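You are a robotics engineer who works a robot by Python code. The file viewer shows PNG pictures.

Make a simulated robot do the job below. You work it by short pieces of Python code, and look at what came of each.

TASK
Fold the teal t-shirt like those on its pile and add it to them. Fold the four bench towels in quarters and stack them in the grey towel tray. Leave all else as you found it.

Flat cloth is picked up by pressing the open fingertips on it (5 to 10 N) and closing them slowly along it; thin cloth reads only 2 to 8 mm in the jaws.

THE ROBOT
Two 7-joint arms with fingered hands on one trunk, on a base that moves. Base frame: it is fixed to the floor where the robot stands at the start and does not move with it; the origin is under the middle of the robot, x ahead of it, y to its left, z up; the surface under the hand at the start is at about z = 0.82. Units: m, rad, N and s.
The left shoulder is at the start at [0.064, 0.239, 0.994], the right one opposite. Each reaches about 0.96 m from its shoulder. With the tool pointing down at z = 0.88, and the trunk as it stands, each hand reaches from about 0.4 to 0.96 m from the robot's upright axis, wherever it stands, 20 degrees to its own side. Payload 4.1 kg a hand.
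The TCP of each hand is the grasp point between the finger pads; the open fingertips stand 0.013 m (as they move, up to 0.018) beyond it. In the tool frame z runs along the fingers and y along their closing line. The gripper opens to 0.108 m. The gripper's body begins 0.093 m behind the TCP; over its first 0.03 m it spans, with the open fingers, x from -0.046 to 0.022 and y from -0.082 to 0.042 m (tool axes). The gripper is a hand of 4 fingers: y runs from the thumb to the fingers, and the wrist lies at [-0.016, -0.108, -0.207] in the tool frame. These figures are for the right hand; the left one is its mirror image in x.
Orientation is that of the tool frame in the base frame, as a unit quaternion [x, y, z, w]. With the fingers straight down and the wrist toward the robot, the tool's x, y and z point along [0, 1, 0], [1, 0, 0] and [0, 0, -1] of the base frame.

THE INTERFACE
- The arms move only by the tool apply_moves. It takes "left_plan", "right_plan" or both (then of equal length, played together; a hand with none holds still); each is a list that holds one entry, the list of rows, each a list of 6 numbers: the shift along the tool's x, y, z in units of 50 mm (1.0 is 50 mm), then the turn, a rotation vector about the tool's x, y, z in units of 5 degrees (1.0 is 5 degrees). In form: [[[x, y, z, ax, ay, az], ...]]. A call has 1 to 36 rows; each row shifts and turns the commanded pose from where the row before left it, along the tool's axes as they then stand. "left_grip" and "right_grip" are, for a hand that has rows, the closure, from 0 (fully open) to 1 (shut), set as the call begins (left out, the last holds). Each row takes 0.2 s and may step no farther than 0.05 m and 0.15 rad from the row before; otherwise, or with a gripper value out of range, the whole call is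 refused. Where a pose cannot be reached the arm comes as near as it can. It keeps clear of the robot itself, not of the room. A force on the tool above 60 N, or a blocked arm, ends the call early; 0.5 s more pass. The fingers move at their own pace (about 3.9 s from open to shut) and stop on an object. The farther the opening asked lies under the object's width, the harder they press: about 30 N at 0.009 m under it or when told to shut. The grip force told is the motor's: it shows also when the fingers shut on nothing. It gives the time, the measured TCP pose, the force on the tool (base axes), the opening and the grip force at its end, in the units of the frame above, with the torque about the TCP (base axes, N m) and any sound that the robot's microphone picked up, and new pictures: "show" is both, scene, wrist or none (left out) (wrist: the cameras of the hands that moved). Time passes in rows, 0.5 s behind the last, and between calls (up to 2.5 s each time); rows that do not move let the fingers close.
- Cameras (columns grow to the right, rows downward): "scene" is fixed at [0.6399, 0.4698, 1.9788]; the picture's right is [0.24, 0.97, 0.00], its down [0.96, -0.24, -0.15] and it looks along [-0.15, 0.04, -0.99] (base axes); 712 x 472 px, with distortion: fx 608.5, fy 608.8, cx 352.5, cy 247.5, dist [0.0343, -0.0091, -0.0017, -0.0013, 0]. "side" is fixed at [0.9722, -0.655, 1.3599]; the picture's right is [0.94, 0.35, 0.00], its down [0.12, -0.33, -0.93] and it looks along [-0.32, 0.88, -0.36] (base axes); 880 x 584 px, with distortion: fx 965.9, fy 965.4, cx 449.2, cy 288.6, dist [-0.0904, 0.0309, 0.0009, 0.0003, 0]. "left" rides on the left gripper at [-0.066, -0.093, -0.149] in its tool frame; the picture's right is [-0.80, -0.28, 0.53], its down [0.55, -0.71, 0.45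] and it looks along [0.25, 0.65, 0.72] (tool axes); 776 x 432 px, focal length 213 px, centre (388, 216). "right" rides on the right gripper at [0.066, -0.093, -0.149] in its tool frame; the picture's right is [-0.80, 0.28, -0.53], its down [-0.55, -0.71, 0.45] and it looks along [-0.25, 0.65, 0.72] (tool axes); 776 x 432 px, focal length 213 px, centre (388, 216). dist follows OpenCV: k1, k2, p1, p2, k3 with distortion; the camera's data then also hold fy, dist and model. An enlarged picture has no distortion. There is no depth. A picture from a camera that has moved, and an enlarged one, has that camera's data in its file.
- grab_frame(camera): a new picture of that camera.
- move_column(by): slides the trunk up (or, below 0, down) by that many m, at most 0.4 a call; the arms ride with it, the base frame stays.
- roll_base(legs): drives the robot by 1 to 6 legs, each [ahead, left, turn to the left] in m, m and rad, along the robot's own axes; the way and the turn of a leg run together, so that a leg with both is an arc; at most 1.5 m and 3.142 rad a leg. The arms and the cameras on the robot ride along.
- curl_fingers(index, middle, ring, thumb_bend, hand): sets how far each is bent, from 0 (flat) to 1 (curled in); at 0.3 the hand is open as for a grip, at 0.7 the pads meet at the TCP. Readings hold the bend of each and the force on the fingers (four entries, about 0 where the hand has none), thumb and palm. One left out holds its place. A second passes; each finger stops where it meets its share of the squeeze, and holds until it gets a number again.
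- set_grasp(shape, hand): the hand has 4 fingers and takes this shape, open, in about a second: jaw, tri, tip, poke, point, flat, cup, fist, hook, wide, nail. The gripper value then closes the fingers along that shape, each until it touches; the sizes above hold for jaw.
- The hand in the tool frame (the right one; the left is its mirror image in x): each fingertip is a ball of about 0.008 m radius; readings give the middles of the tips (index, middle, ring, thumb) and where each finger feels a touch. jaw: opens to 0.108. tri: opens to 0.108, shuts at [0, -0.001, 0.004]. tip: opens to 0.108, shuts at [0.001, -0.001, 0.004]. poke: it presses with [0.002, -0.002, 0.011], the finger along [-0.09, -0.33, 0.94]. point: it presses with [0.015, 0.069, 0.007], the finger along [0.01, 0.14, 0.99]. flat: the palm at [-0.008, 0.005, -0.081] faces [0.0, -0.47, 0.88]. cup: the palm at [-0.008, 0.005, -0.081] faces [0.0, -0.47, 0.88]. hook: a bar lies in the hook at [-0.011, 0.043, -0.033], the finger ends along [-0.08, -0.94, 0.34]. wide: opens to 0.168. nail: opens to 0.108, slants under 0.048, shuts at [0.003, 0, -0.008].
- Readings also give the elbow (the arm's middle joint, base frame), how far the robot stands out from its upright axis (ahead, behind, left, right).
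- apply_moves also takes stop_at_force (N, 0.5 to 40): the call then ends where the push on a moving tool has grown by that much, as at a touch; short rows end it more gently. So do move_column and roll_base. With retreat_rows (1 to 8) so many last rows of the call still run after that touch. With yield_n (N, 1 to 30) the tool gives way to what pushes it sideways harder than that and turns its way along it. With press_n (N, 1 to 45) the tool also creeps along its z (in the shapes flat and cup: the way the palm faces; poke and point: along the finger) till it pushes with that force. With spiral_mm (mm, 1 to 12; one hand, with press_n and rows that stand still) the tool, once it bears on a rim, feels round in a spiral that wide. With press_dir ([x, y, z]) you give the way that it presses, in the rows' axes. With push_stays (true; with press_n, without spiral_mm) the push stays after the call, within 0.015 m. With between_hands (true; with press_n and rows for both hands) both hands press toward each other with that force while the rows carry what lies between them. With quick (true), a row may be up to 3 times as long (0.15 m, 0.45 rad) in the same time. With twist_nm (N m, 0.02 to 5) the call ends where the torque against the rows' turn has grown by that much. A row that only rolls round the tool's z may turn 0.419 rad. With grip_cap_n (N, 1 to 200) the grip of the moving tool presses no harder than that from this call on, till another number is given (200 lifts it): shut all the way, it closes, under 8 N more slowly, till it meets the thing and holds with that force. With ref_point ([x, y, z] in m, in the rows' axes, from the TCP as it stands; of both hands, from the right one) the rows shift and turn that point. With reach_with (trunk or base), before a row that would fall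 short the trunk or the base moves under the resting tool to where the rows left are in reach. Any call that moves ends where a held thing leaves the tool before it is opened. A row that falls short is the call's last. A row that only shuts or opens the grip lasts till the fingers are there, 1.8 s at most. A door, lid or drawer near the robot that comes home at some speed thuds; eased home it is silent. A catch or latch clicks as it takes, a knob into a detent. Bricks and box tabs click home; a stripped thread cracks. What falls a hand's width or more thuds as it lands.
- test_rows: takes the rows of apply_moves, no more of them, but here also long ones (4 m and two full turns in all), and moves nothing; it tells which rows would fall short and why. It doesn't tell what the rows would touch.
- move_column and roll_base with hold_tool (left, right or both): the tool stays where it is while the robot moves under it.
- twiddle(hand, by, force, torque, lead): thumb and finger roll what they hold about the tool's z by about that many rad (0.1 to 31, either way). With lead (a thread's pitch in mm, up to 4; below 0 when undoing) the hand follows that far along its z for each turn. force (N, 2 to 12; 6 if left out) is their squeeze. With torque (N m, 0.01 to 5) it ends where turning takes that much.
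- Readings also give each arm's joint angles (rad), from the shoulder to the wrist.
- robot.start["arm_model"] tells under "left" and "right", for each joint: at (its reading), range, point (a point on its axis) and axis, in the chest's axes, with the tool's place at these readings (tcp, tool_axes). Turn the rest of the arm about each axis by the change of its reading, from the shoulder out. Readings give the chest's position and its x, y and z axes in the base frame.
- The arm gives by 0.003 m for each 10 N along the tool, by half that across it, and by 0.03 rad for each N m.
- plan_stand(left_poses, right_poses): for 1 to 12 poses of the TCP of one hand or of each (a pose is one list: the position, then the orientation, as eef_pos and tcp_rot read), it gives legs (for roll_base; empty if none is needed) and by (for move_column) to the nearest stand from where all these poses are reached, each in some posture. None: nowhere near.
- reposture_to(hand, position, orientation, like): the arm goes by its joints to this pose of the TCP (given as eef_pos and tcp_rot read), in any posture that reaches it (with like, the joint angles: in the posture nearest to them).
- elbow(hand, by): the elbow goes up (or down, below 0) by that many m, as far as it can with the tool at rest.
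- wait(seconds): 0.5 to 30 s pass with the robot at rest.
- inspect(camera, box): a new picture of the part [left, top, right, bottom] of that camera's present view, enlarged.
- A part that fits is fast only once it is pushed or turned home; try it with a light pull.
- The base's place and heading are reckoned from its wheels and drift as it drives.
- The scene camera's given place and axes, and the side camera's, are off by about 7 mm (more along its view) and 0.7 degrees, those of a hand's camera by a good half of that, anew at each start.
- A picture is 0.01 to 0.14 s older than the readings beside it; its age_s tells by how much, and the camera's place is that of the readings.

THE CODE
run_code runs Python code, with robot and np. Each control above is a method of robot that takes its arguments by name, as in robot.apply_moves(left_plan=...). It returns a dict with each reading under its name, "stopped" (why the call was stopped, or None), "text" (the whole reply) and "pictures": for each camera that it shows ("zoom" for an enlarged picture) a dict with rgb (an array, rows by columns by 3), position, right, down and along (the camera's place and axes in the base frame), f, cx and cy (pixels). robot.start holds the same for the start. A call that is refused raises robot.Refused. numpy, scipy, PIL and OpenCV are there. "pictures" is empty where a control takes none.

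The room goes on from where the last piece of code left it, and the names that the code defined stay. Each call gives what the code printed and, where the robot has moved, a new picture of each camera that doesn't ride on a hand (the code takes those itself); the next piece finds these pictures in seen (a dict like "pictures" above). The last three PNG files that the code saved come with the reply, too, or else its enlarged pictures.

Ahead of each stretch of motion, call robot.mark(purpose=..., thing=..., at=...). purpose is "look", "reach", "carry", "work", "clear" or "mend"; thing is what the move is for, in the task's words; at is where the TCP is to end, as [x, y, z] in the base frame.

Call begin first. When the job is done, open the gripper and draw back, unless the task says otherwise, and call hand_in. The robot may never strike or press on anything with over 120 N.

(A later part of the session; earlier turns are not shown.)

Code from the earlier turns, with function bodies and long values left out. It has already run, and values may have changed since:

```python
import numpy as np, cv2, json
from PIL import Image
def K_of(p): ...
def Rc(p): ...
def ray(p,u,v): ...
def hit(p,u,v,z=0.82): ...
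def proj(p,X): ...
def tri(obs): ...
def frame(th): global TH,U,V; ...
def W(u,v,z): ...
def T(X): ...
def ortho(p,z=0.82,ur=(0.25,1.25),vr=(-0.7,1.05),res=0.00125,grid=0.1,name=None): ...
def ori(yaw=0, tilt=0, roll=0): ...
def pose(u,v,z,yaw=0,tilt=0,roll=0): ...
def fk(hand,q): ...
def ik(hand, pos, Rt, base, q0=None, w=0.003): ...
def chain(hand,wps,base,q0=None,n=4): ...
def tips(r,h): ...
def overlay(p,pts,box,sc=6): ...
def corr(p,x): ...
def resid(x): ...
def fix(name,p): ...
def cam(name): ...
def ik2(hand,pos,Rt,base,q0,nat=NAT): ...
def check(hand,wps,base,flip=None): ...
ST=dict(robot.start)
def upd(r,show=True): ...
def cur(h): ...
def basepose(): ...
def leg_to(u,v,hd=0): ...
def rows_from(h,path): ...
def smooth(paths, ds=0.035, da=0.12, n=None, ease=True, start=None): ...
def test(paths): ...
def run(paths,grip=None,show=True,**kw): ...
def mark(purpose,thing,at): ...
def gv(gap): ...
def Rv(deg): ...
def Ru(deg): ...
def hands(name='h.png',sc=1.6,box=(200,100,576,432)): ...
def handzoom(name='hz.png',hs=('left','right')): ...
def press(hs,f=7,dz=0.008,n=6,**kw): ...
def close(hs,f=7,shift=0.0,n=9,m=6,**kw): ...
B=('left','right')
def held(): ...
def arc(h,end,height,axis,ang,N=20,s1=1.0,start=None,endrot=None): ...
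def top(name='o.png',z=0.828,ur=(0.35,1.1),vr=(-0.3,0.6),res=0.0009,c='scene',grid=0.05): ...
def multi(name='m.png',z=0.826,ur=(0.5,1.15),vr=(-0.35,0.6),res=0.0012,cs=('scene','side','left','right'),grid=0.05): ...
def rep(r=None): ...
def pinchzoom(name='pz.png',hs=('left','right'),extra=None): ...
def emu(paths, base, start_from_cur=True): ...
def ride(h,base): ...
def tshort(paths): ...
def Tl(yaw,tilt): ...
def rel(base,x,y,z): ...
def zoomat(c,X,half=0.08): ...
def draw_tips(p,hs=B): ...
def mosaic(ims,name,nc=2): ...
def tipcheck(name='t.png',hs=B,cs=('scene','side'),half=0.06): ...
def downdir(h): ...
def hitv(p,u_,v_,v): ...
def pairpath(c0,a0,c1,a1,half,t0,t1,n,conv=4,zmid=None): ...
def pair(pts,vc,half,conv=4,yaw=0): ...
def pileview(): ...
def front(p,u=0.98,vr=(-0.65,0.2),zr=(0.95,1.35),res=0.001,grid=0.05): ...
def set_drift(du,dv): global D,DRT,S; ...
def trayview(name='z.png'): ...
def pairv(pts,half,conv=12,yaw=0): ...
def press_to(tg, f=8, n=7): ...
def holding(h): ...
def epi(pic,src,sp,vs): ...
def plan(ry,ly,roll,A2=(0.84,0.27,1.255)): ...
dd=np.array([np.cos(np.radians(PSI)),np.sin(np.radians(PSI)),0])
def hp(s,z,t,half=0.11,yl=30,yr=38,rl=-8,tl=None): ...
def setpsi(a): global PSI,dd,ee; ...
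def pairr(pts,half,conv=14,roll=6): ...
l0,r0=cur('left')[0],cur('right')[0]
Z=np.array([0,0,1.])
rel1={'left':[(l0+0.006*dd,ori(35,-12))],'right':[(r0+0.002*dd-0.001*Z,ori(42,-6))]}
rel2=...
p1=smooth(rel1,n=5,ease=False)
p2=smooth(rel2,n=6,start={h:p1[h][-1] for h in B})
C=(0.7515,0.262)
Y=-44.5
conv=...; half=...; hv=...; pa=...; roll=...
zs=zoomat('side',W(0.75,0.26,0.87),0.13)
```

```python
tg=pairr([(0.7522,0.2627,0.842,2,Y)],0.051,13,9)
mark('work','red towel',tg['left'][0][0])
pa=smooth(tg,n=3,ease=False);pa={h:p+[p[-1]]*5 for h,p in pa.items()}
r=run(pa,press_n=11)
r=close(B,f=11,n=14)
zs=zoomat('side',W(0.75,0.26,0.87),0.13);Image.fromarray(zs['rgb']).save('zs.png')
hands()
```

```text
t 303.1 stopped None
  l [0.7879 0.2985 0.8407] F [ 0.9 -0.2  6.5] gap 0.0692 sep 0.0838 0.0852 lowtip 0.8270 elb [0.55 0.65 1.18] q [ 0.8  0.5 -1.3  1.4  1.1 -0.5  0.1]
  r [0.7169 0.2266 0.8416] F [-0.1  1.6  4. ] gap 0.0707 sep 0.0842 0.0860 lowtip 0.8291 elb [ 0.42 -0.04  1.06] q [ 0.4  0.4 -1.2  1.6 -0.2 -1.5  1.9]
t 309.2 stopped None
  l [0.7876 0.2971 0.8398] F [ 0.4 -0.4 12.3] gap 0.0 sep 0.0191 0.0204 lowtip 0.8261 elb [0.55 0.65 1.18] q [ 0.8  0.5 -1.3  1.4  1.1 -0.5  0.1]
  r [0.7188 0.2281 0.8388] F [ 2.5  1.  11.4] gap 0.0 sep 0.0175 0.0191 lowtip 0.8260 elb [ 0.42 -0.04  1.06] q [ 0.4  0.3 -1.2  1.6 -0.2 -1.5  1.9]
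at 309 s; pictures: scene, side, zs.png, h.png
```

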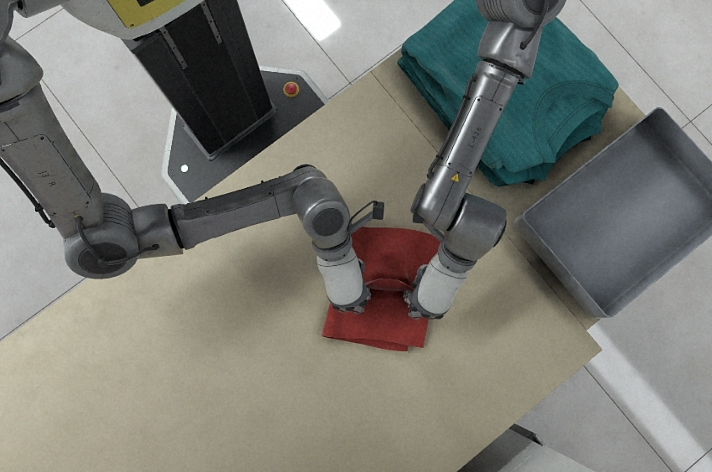

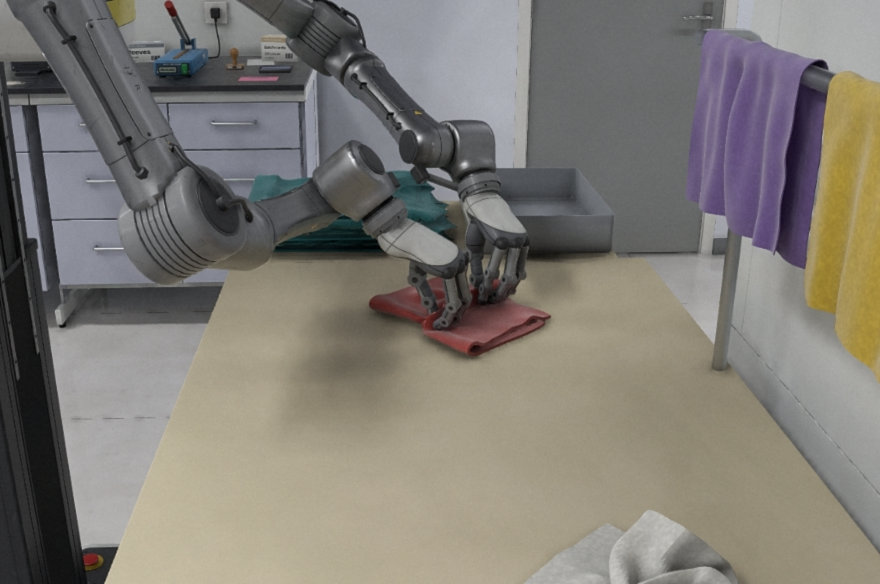

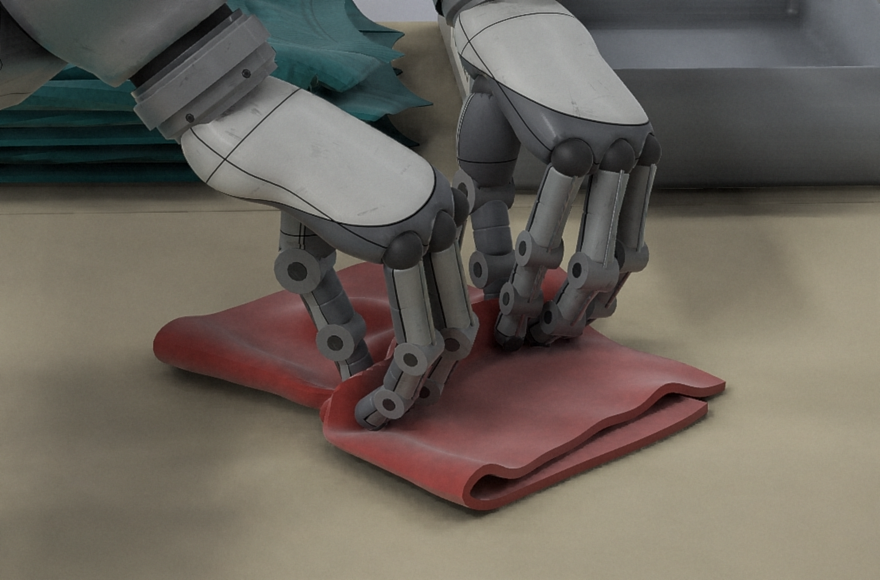

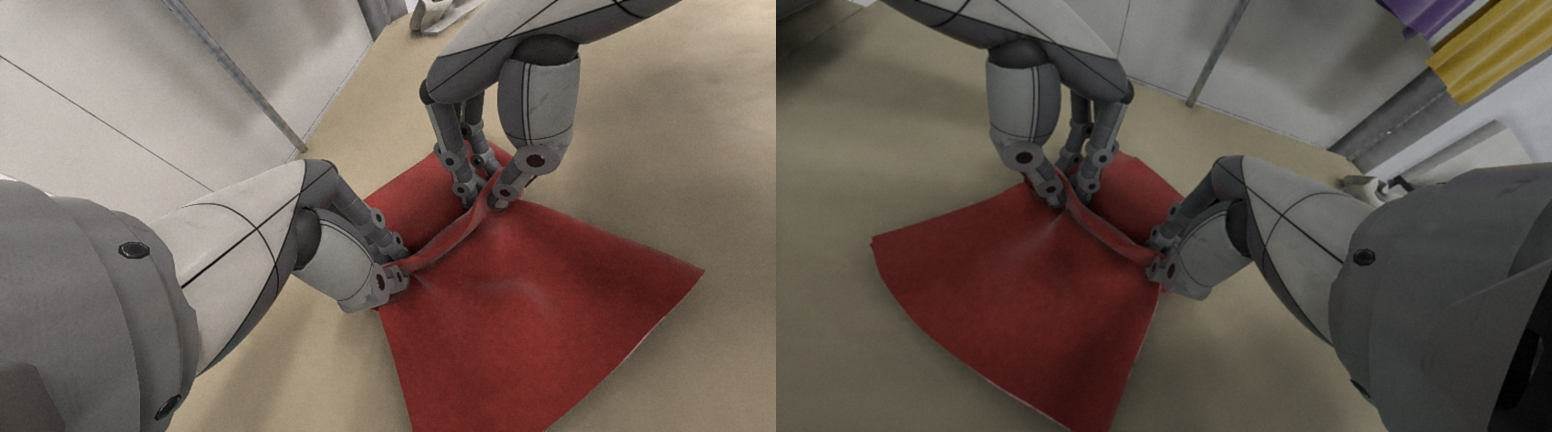

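```python
HALF=0.0495
wp=pairr([(0.755,0.263,0.90,2,Y),(0.80,0.27,1.02,8,-36),(0.93,0.287,1.09,20,-18.7)],HALF,13,9)
pa=smooth(wp,ds=0.033)
if tshort(pa):
    mark('carry','red towel',wp['left'][-1][0])
    r=run(pa)
    zs=zoomat('side',W(0.93,0.287,1.03),0.13);Image.fromarray(zs['rgb']).save('zs.png')
    hands()
```

```text
13 every row is in reach
t 312.3 stopped None
  l [0.946  0.3327 1.0851] F [ 1.1 -1.7  2. ] gap 0.0 sep 0.0163 0.0190 lowtip 1.0694 elb [0.56 0.69 1.22] q [ 0.9  0.6 -1.   1.6  0.7 -0.6  0.6]
  r [0.9137 0.24   1.0849] F [-0.7  2.6 -0.3] gap 0.0 sep 0.0165 0.0170 lowtip 1.0696 elb [ 0.55 -0.07  1.18] q [ 0.8  0.5 -1.   1.7  0.  -1.2  1.4]
at 313 s; pictures: scene, side, zs.png, h.png
```

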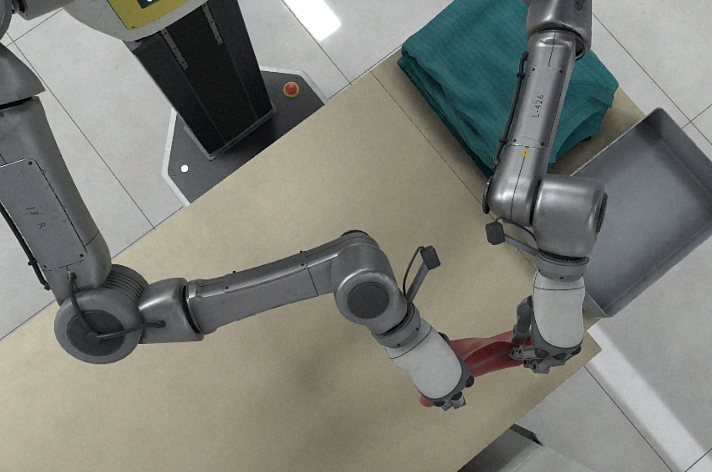

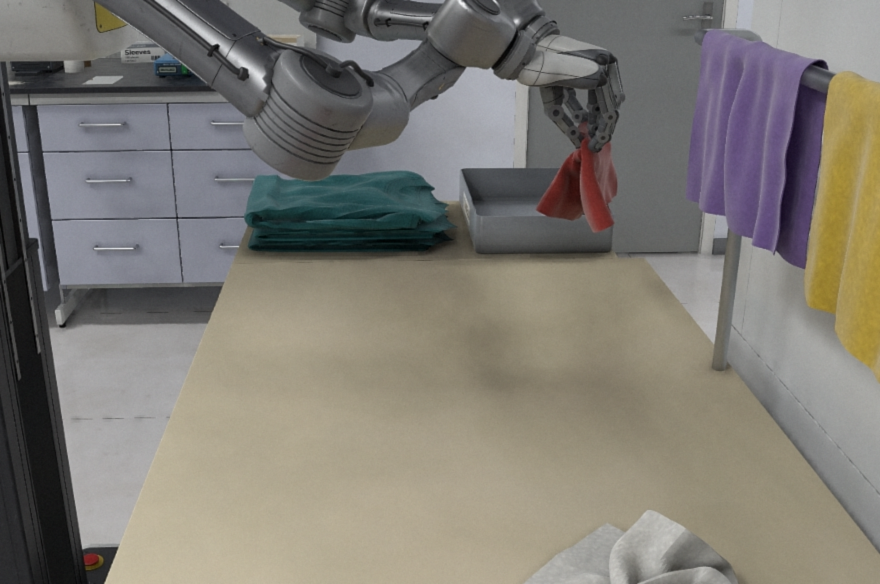

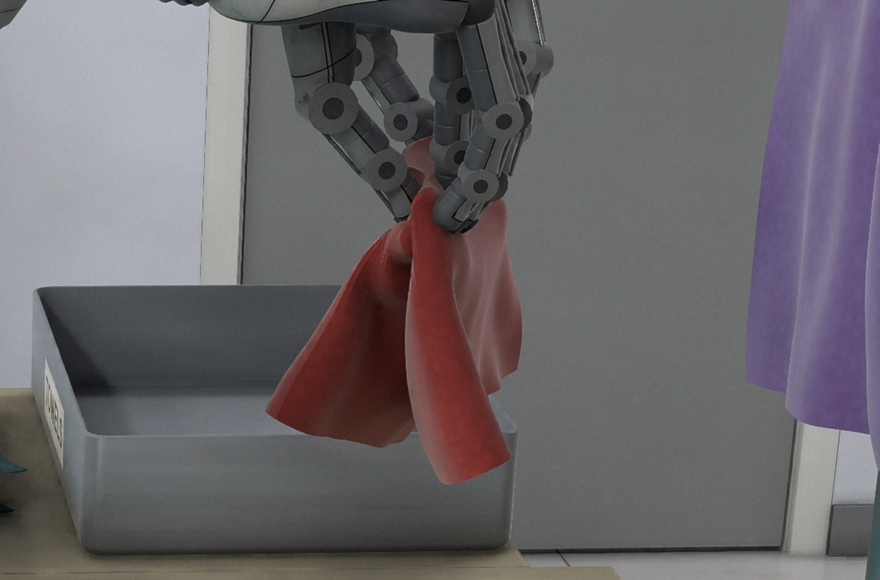

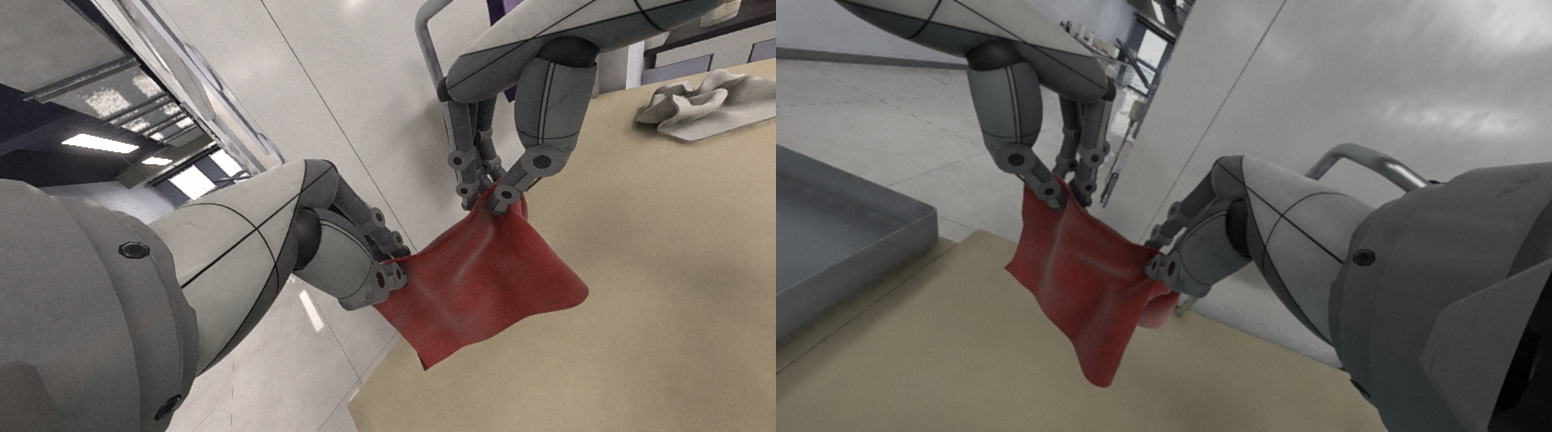

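```python
mark('carry','red towel',(0.99,0.75,1.085))
r=upd(robot.roll_base(legs=[leg_to(0.28,0.46,18)]))
print(basepose())
ps=multi(z=0.891,ur=(0.72,1.16),vr=(0.48,0.94),res=0.0007)
tipcheck()
```

```text
t 315.9 stopped None
  l [1.005  0.7503 1.0848] F [ 0.2 -2.   3.1] gap 0.0 sep 0.0163 0.0202 lowtip 1.0691 elb [0.53 0.96 1.22] q [ 0.9  0.6 -1.   1.6  0.7 -0.6  0.6]
  r [1.004  0.6518 1.0842] F [-1.   3.7  1.1] gap 0.0 sep 0.0165 0.0170 lowtip 1.0689 elb [0.76 0.24 1.18] q [ 0.8  0.5 -1.   1.7  0.  -1.2  1.4]
(np.float64(0.28536265025206803), np.float64(0.4622453437744029), np.float64(18.141581060167837), 1.3899)
at 316 s; pictures: scene, side, m.png, t.png
```

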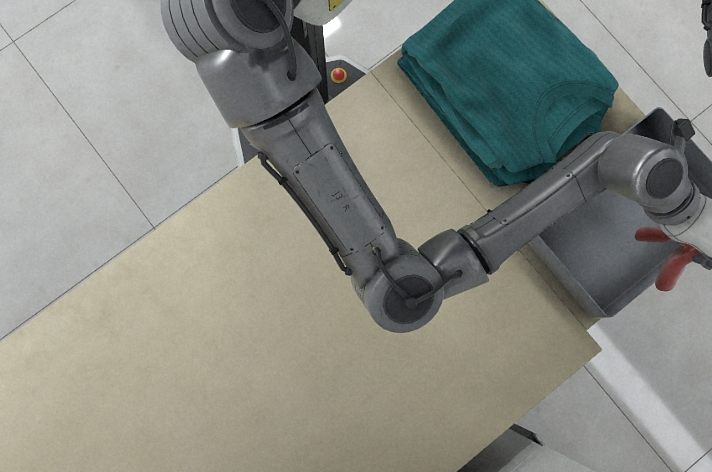

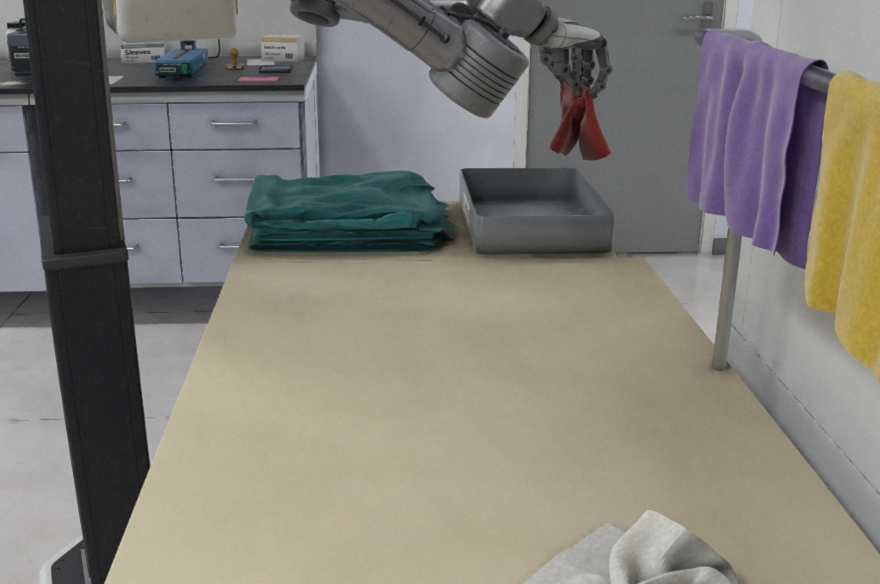

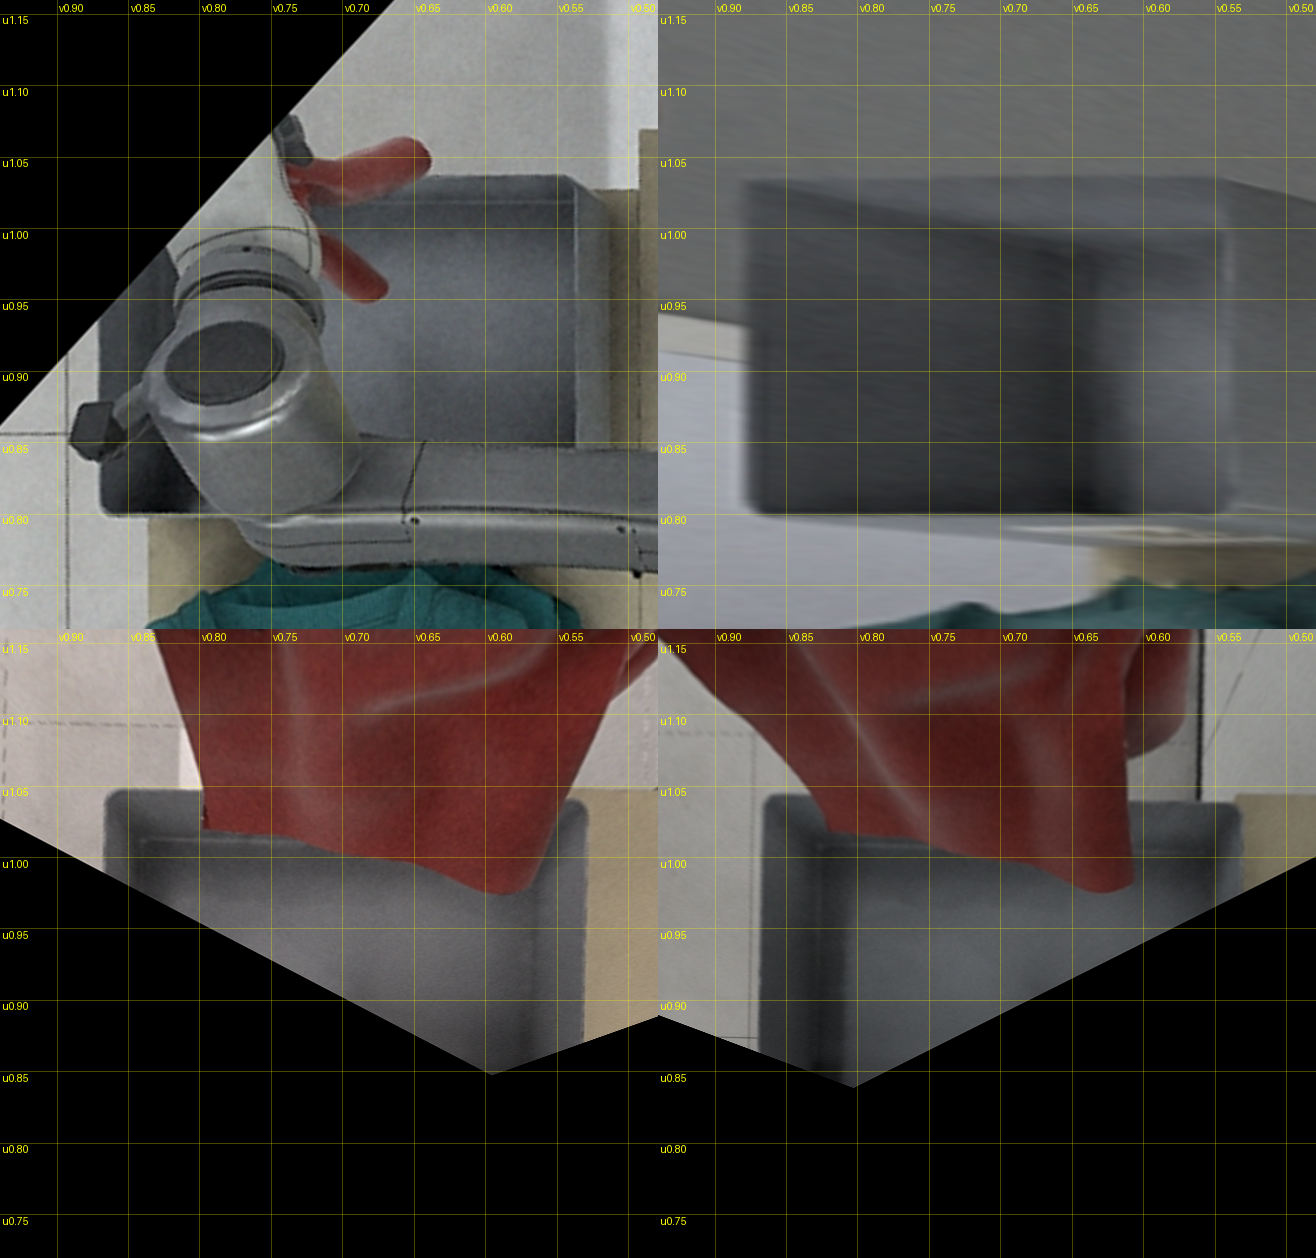

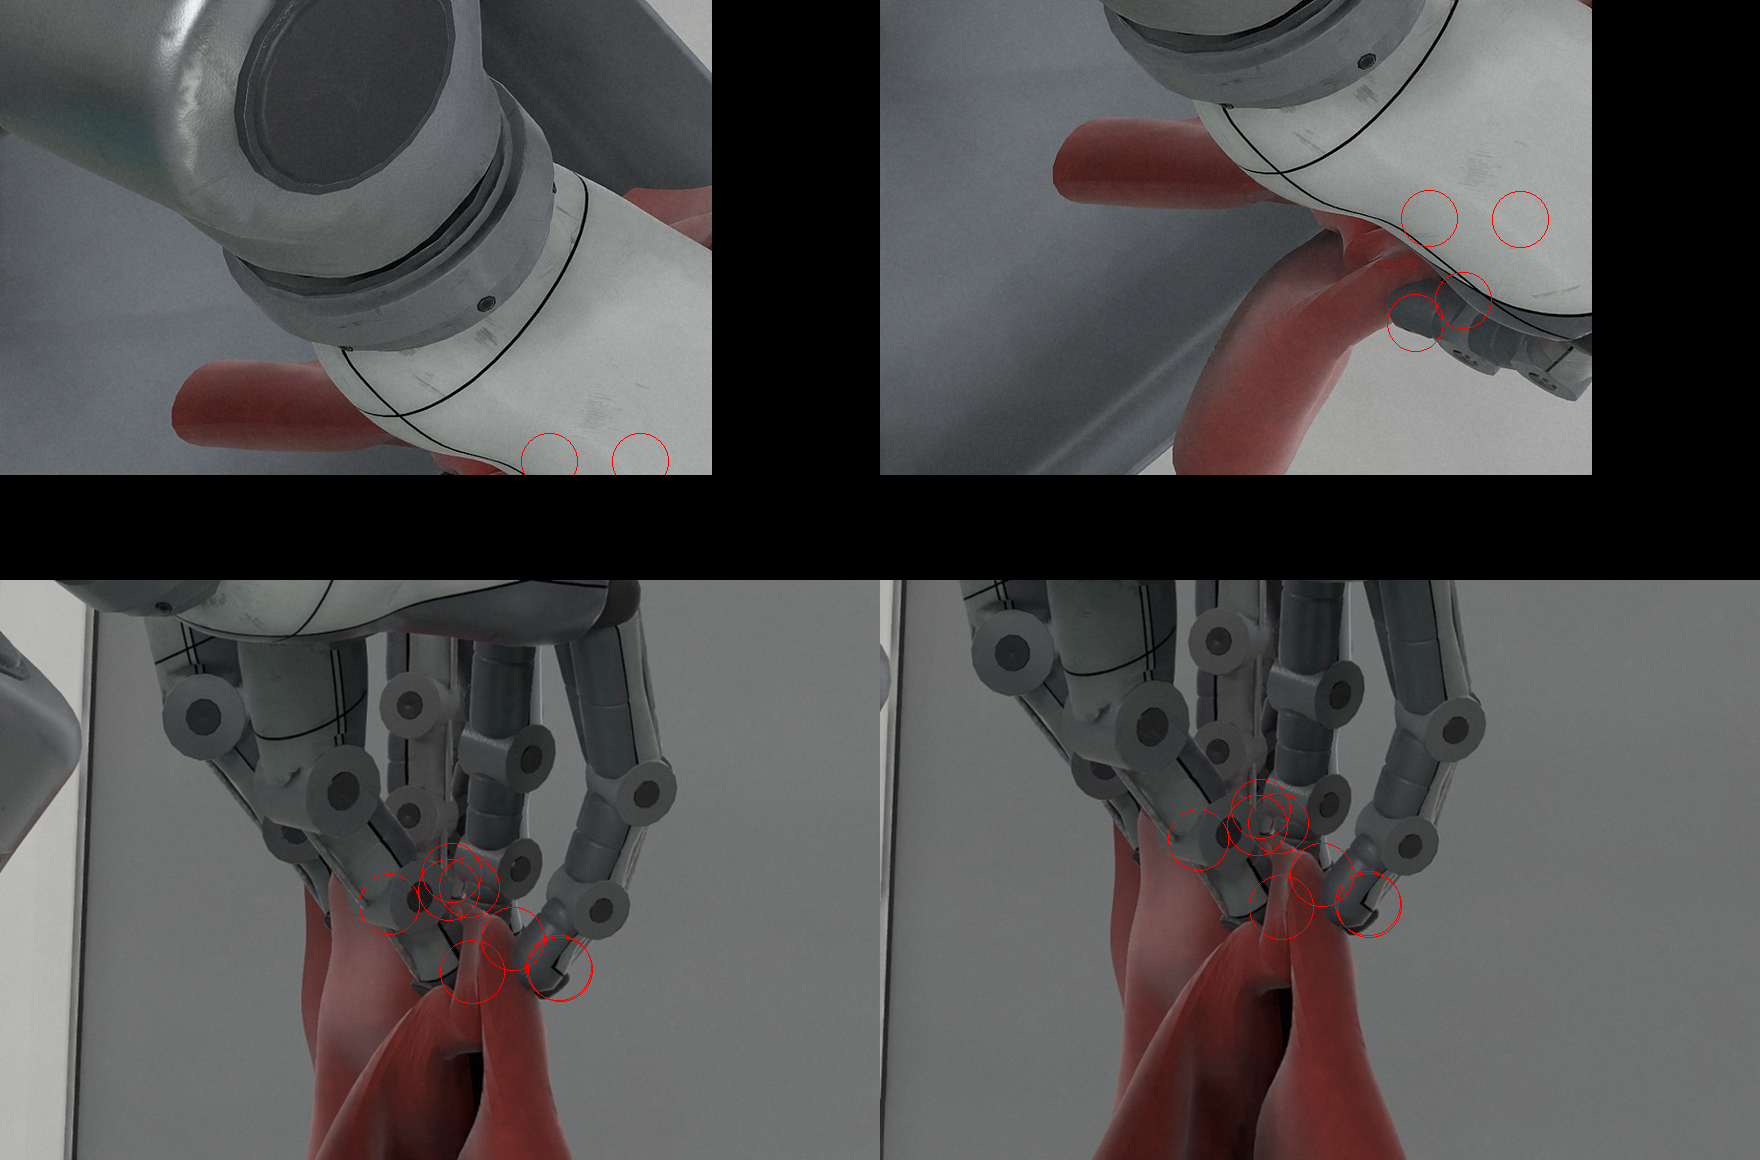

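```python
set_drift(0.023,-0.019);VC=0.70
ent=[(1.09,VC,1.07,28,0),(1.125,VC,1.03,33,0),(1.125,VC,0.975,33,0),(1.065,VC,0.948,30,0),(0.995,VC,0.93,24,0)]
fin=[(0.935,VC,0.897,14,0),(0.895,VC,0.868,6,0),(0.886,VC,0.854,3,0)]
ok=tshort(smooth(pairr(ent+fin,HALF,13,9),ds=0.03))
pa=smooth(pairr(ent,HALF,13,9),ds=0.025)
if ok and tshort(pa):
    mark('carry','red towel',(0.886,VC,0.854))
    r=run(pa)
    zs=zoomat('side',W(0.98,0.70,0.92),0.13);Image.fromarray(zs['rgb']).save('zs.png')
    hands()
    b=zoomat('scene',W(0.98,0.68,0.9),0.16);Image.fromarray(b['rgb']).save('b.png')
```

```text
19 every row is in reach
16 every row is in reach
t 320.3 stopped None
  l [0.9948 0.7488 0.9308] F [ 1.1 -0.6  1.5] gap 0.0 sep 0.0180 0.0202 lowtip 0.9142 elb [0.49 0.88 1.12] q [ 0.6  0.4 -0.8  1.3  0.6 -0.4  0.3]
  r [0.9946 0.6493 0.93  ] F [2.2 1.3 0.2] gap 0.0 sep 0.0170 0.0182 lowtip 0.9139 elb [0.69 0.25 1.1 ] q [ 0.6  0.4 -1.1  1.3 -0.4 -0.9  1.6]
at 321 s; pictures: scene, side, zs.png, h.png, b.png
```

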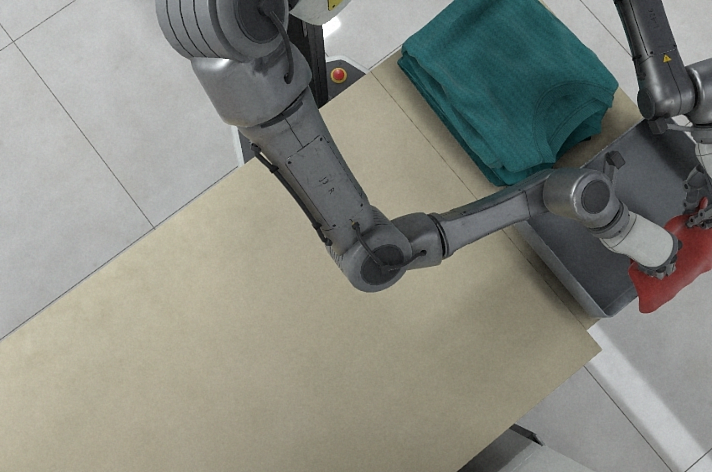

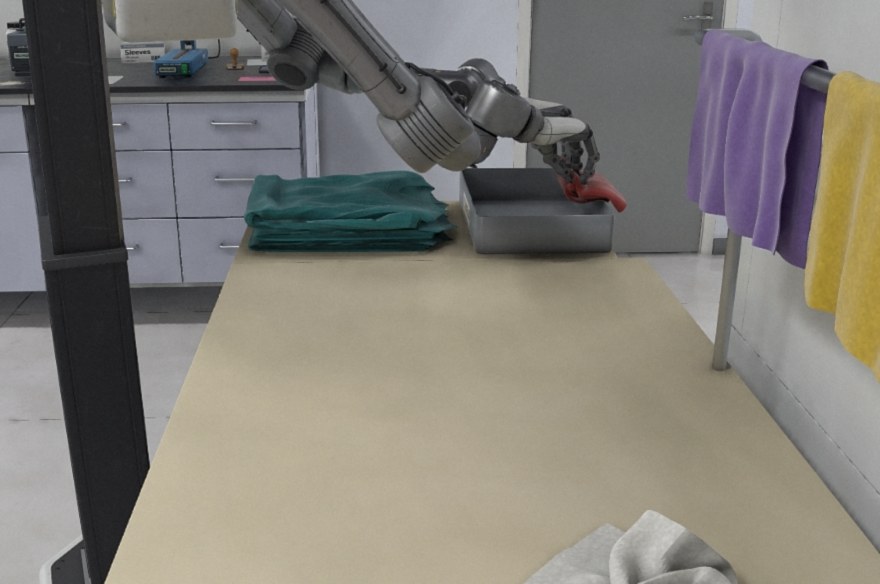

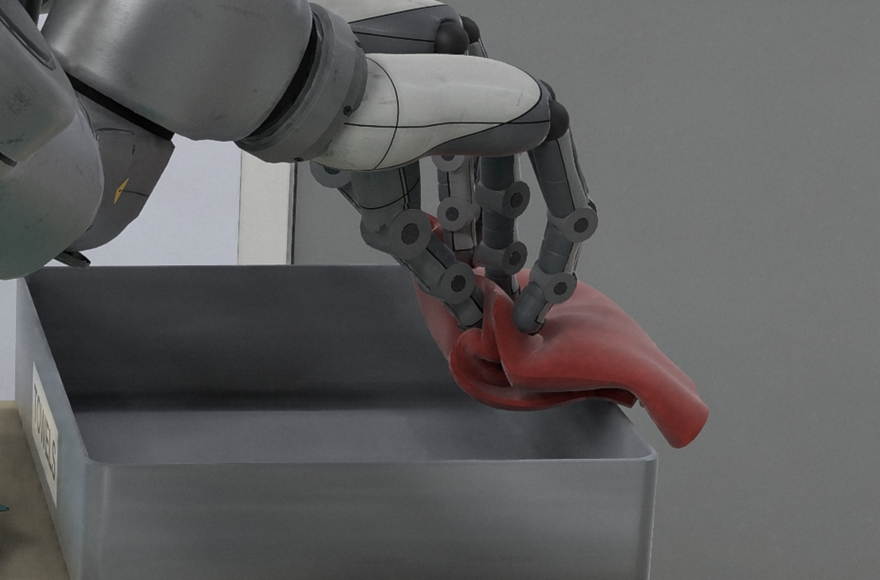

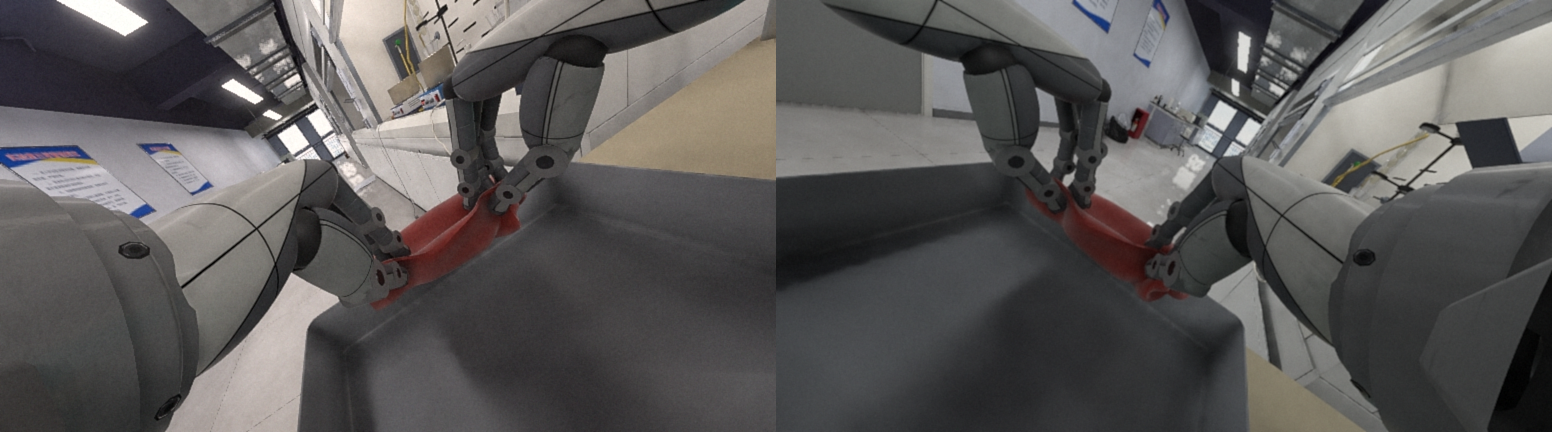

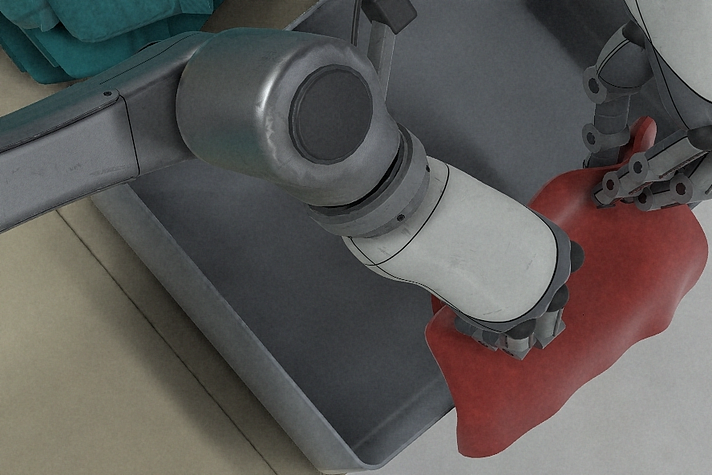

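```python
fin=[(0.94,VC,0.905,16,0),(0.90,VC,0.874,8,0),(0.884,VC,0.856,4,0)]
pa=smooth(pairr(fin,HALF,13,9),ds=0.022)
if tshort(pa):
    r=run(pa)
    zs=zoomat('side',W(0.92,0.70,0.9),0.13);Image.fromarray(zs['rgb']).save('zs.png')
    hands()
    ps=multi(z=0.84,ur=(0.74,1.1),vr=(0.5,0.9),res=0.0006,cs=('scene','left','right'))
```

```text
8 every row is in reach
t 323.0 stopped None
  l [0.8841 0.7488 0.8571] F [ 1.  -4.1  5.1] gap 0.0 sep 0.0180 0.0204 lowtip 0.8431 elb [0.44 0.91 1.1 ] q [ 0.5  0.5 -0.9  1.5  0.6 -0.7  0.4]
  r [0.8839 0.6502 0.8591] F [2.3 4.  7.5] gap 0.0 sep 0.0180 0.0184 lowtip 0.8452 elb [0.66 0.26 1.08] q [ 0.6  0.3 -1.1  1.5 -0.1 -1.1  1.5]
at 324 s; pictures: scene, side, zs.png, h.png, m.png
```

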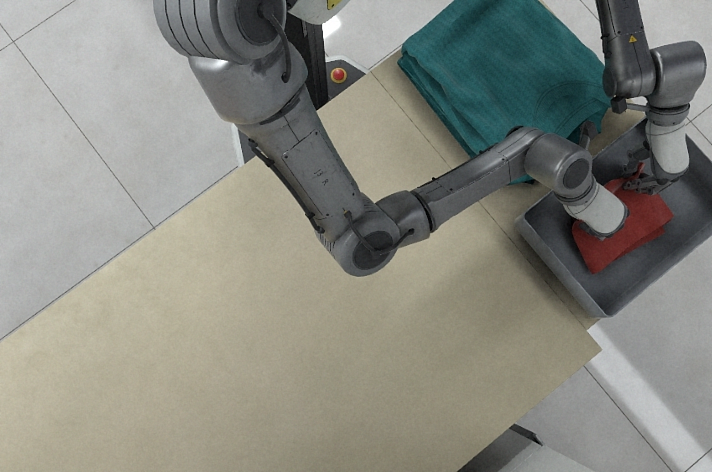

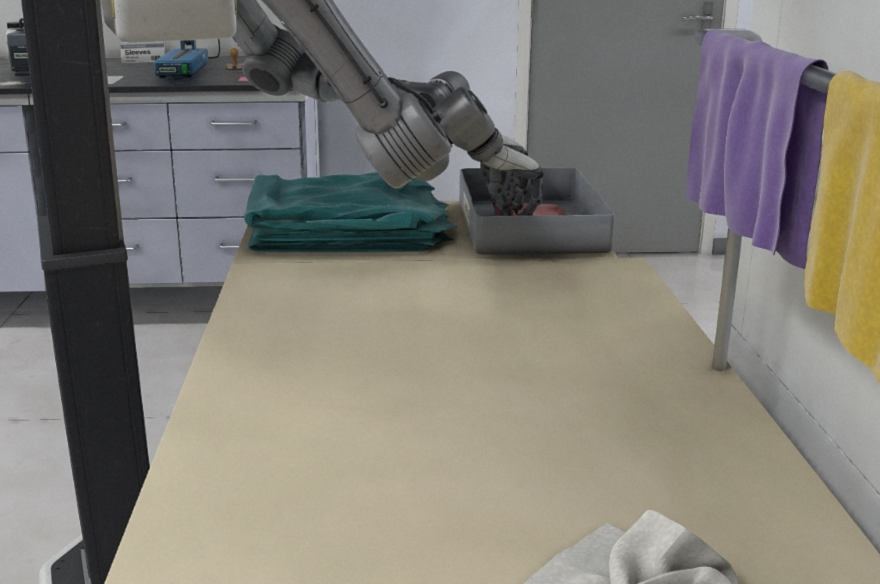

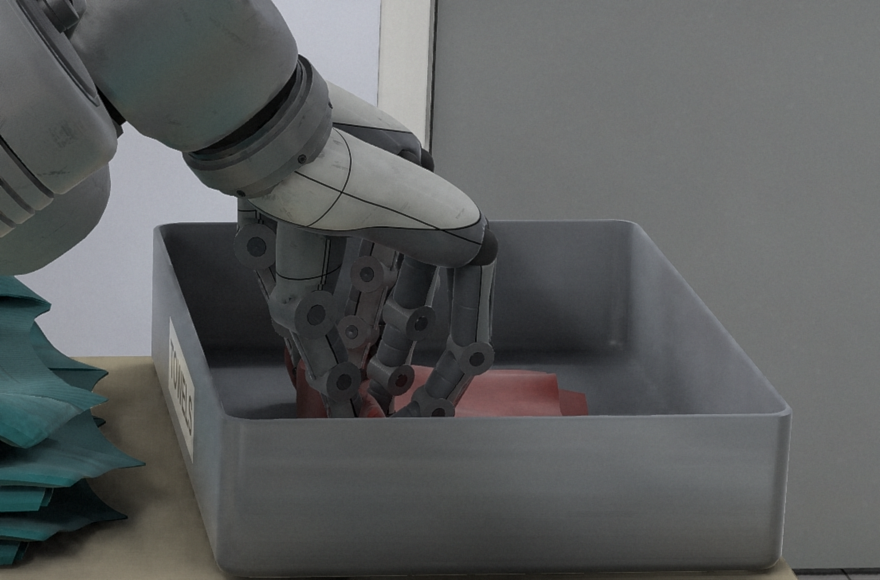

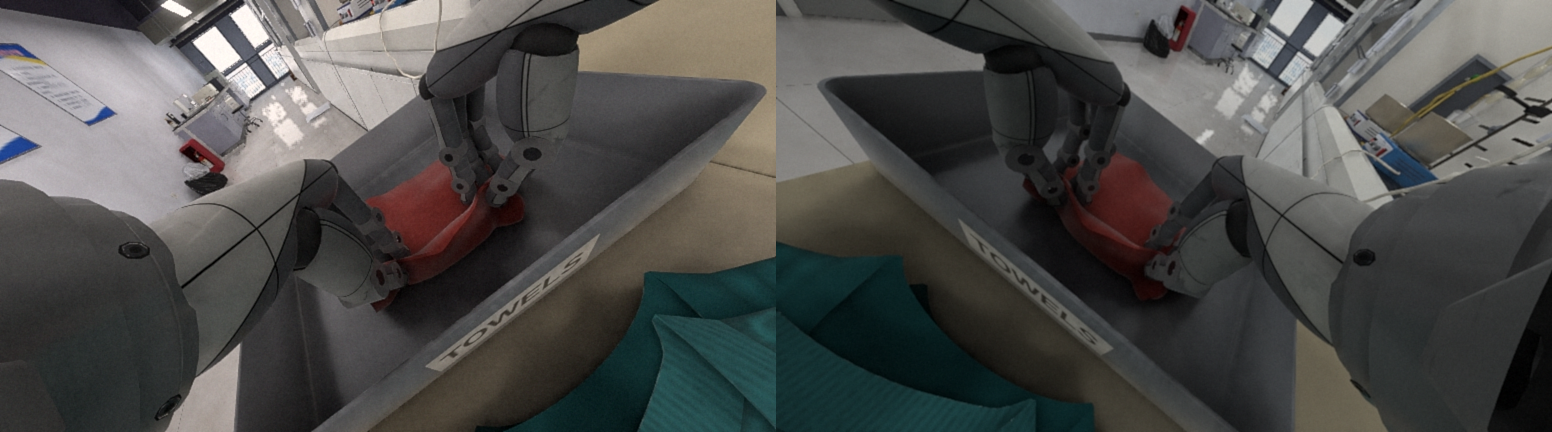

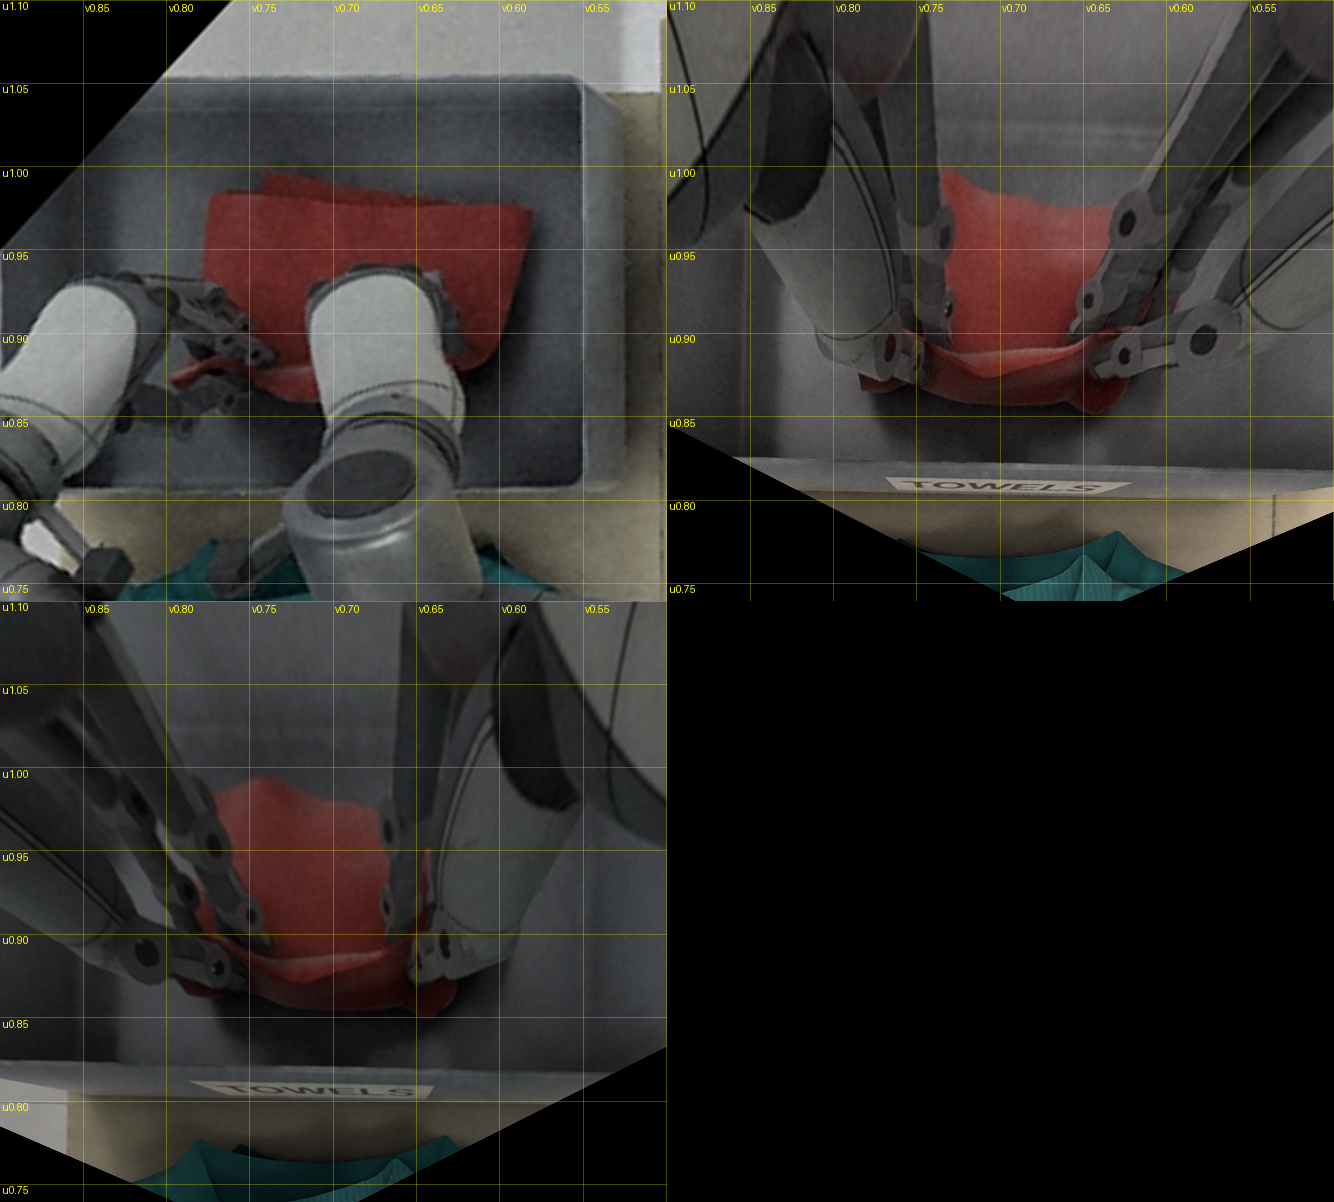

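```python
p1=smooth(pairr([(0.882,VC,0.862,2,0)],HALF+0.001,13,9),n=4,ease=False)
p2=smooth(pairr([(0.862,VC,0.868,-2,0),(0.85,VC,0.895,-3,0),(0.85,VC-0.01,0.99,0,0)],HALF+0.003,13,9),ds=0.022,start={h:p1[h][-1] for h in B})
pa={h:p1[h]+p2[h] for h in B}
if tshort(pa):
    mark('clear','red towel',(0.85,VC,0.99))
    r=run(pa,grip={h:gv(0.024) for h in B})
    hands()
    ps=multi(z=0.84,ur=(0.74,1.1),vr=(0.5,0.9),res=0.0006,cs=('scene','side','left','right'))
    b=zoomat('scene',W(0.92,0.69,0.84),0.13);Image.fromarray(b['rgb']).save('b.png')
```

```text
13 every row is in reach
t 327.9 stopped None
  l [0.8509 0.7423 0.9886] F [-0.9  0.4  2.2] gap 0.0252 sep 0.0389 0.0395 lowtip 0.9752 elb [0.45 0.95 1.14] q [ 0.6  0.6 -0.8  1.9  0.7 -1.1  0.5]
  r [0.8502 0.6372 0.9877] F [-0.7  0.3 -0.2] gap 0.0182 sep 0.0349 0.0345 lowtip 0.9728 elb [0.69 0.24 1.11] q [ 0.6  0.4 -1.   1.9  0.1 -1.5  1.4]
at 328 s; pictures: scene, side, h.png, m.png, b.png
```

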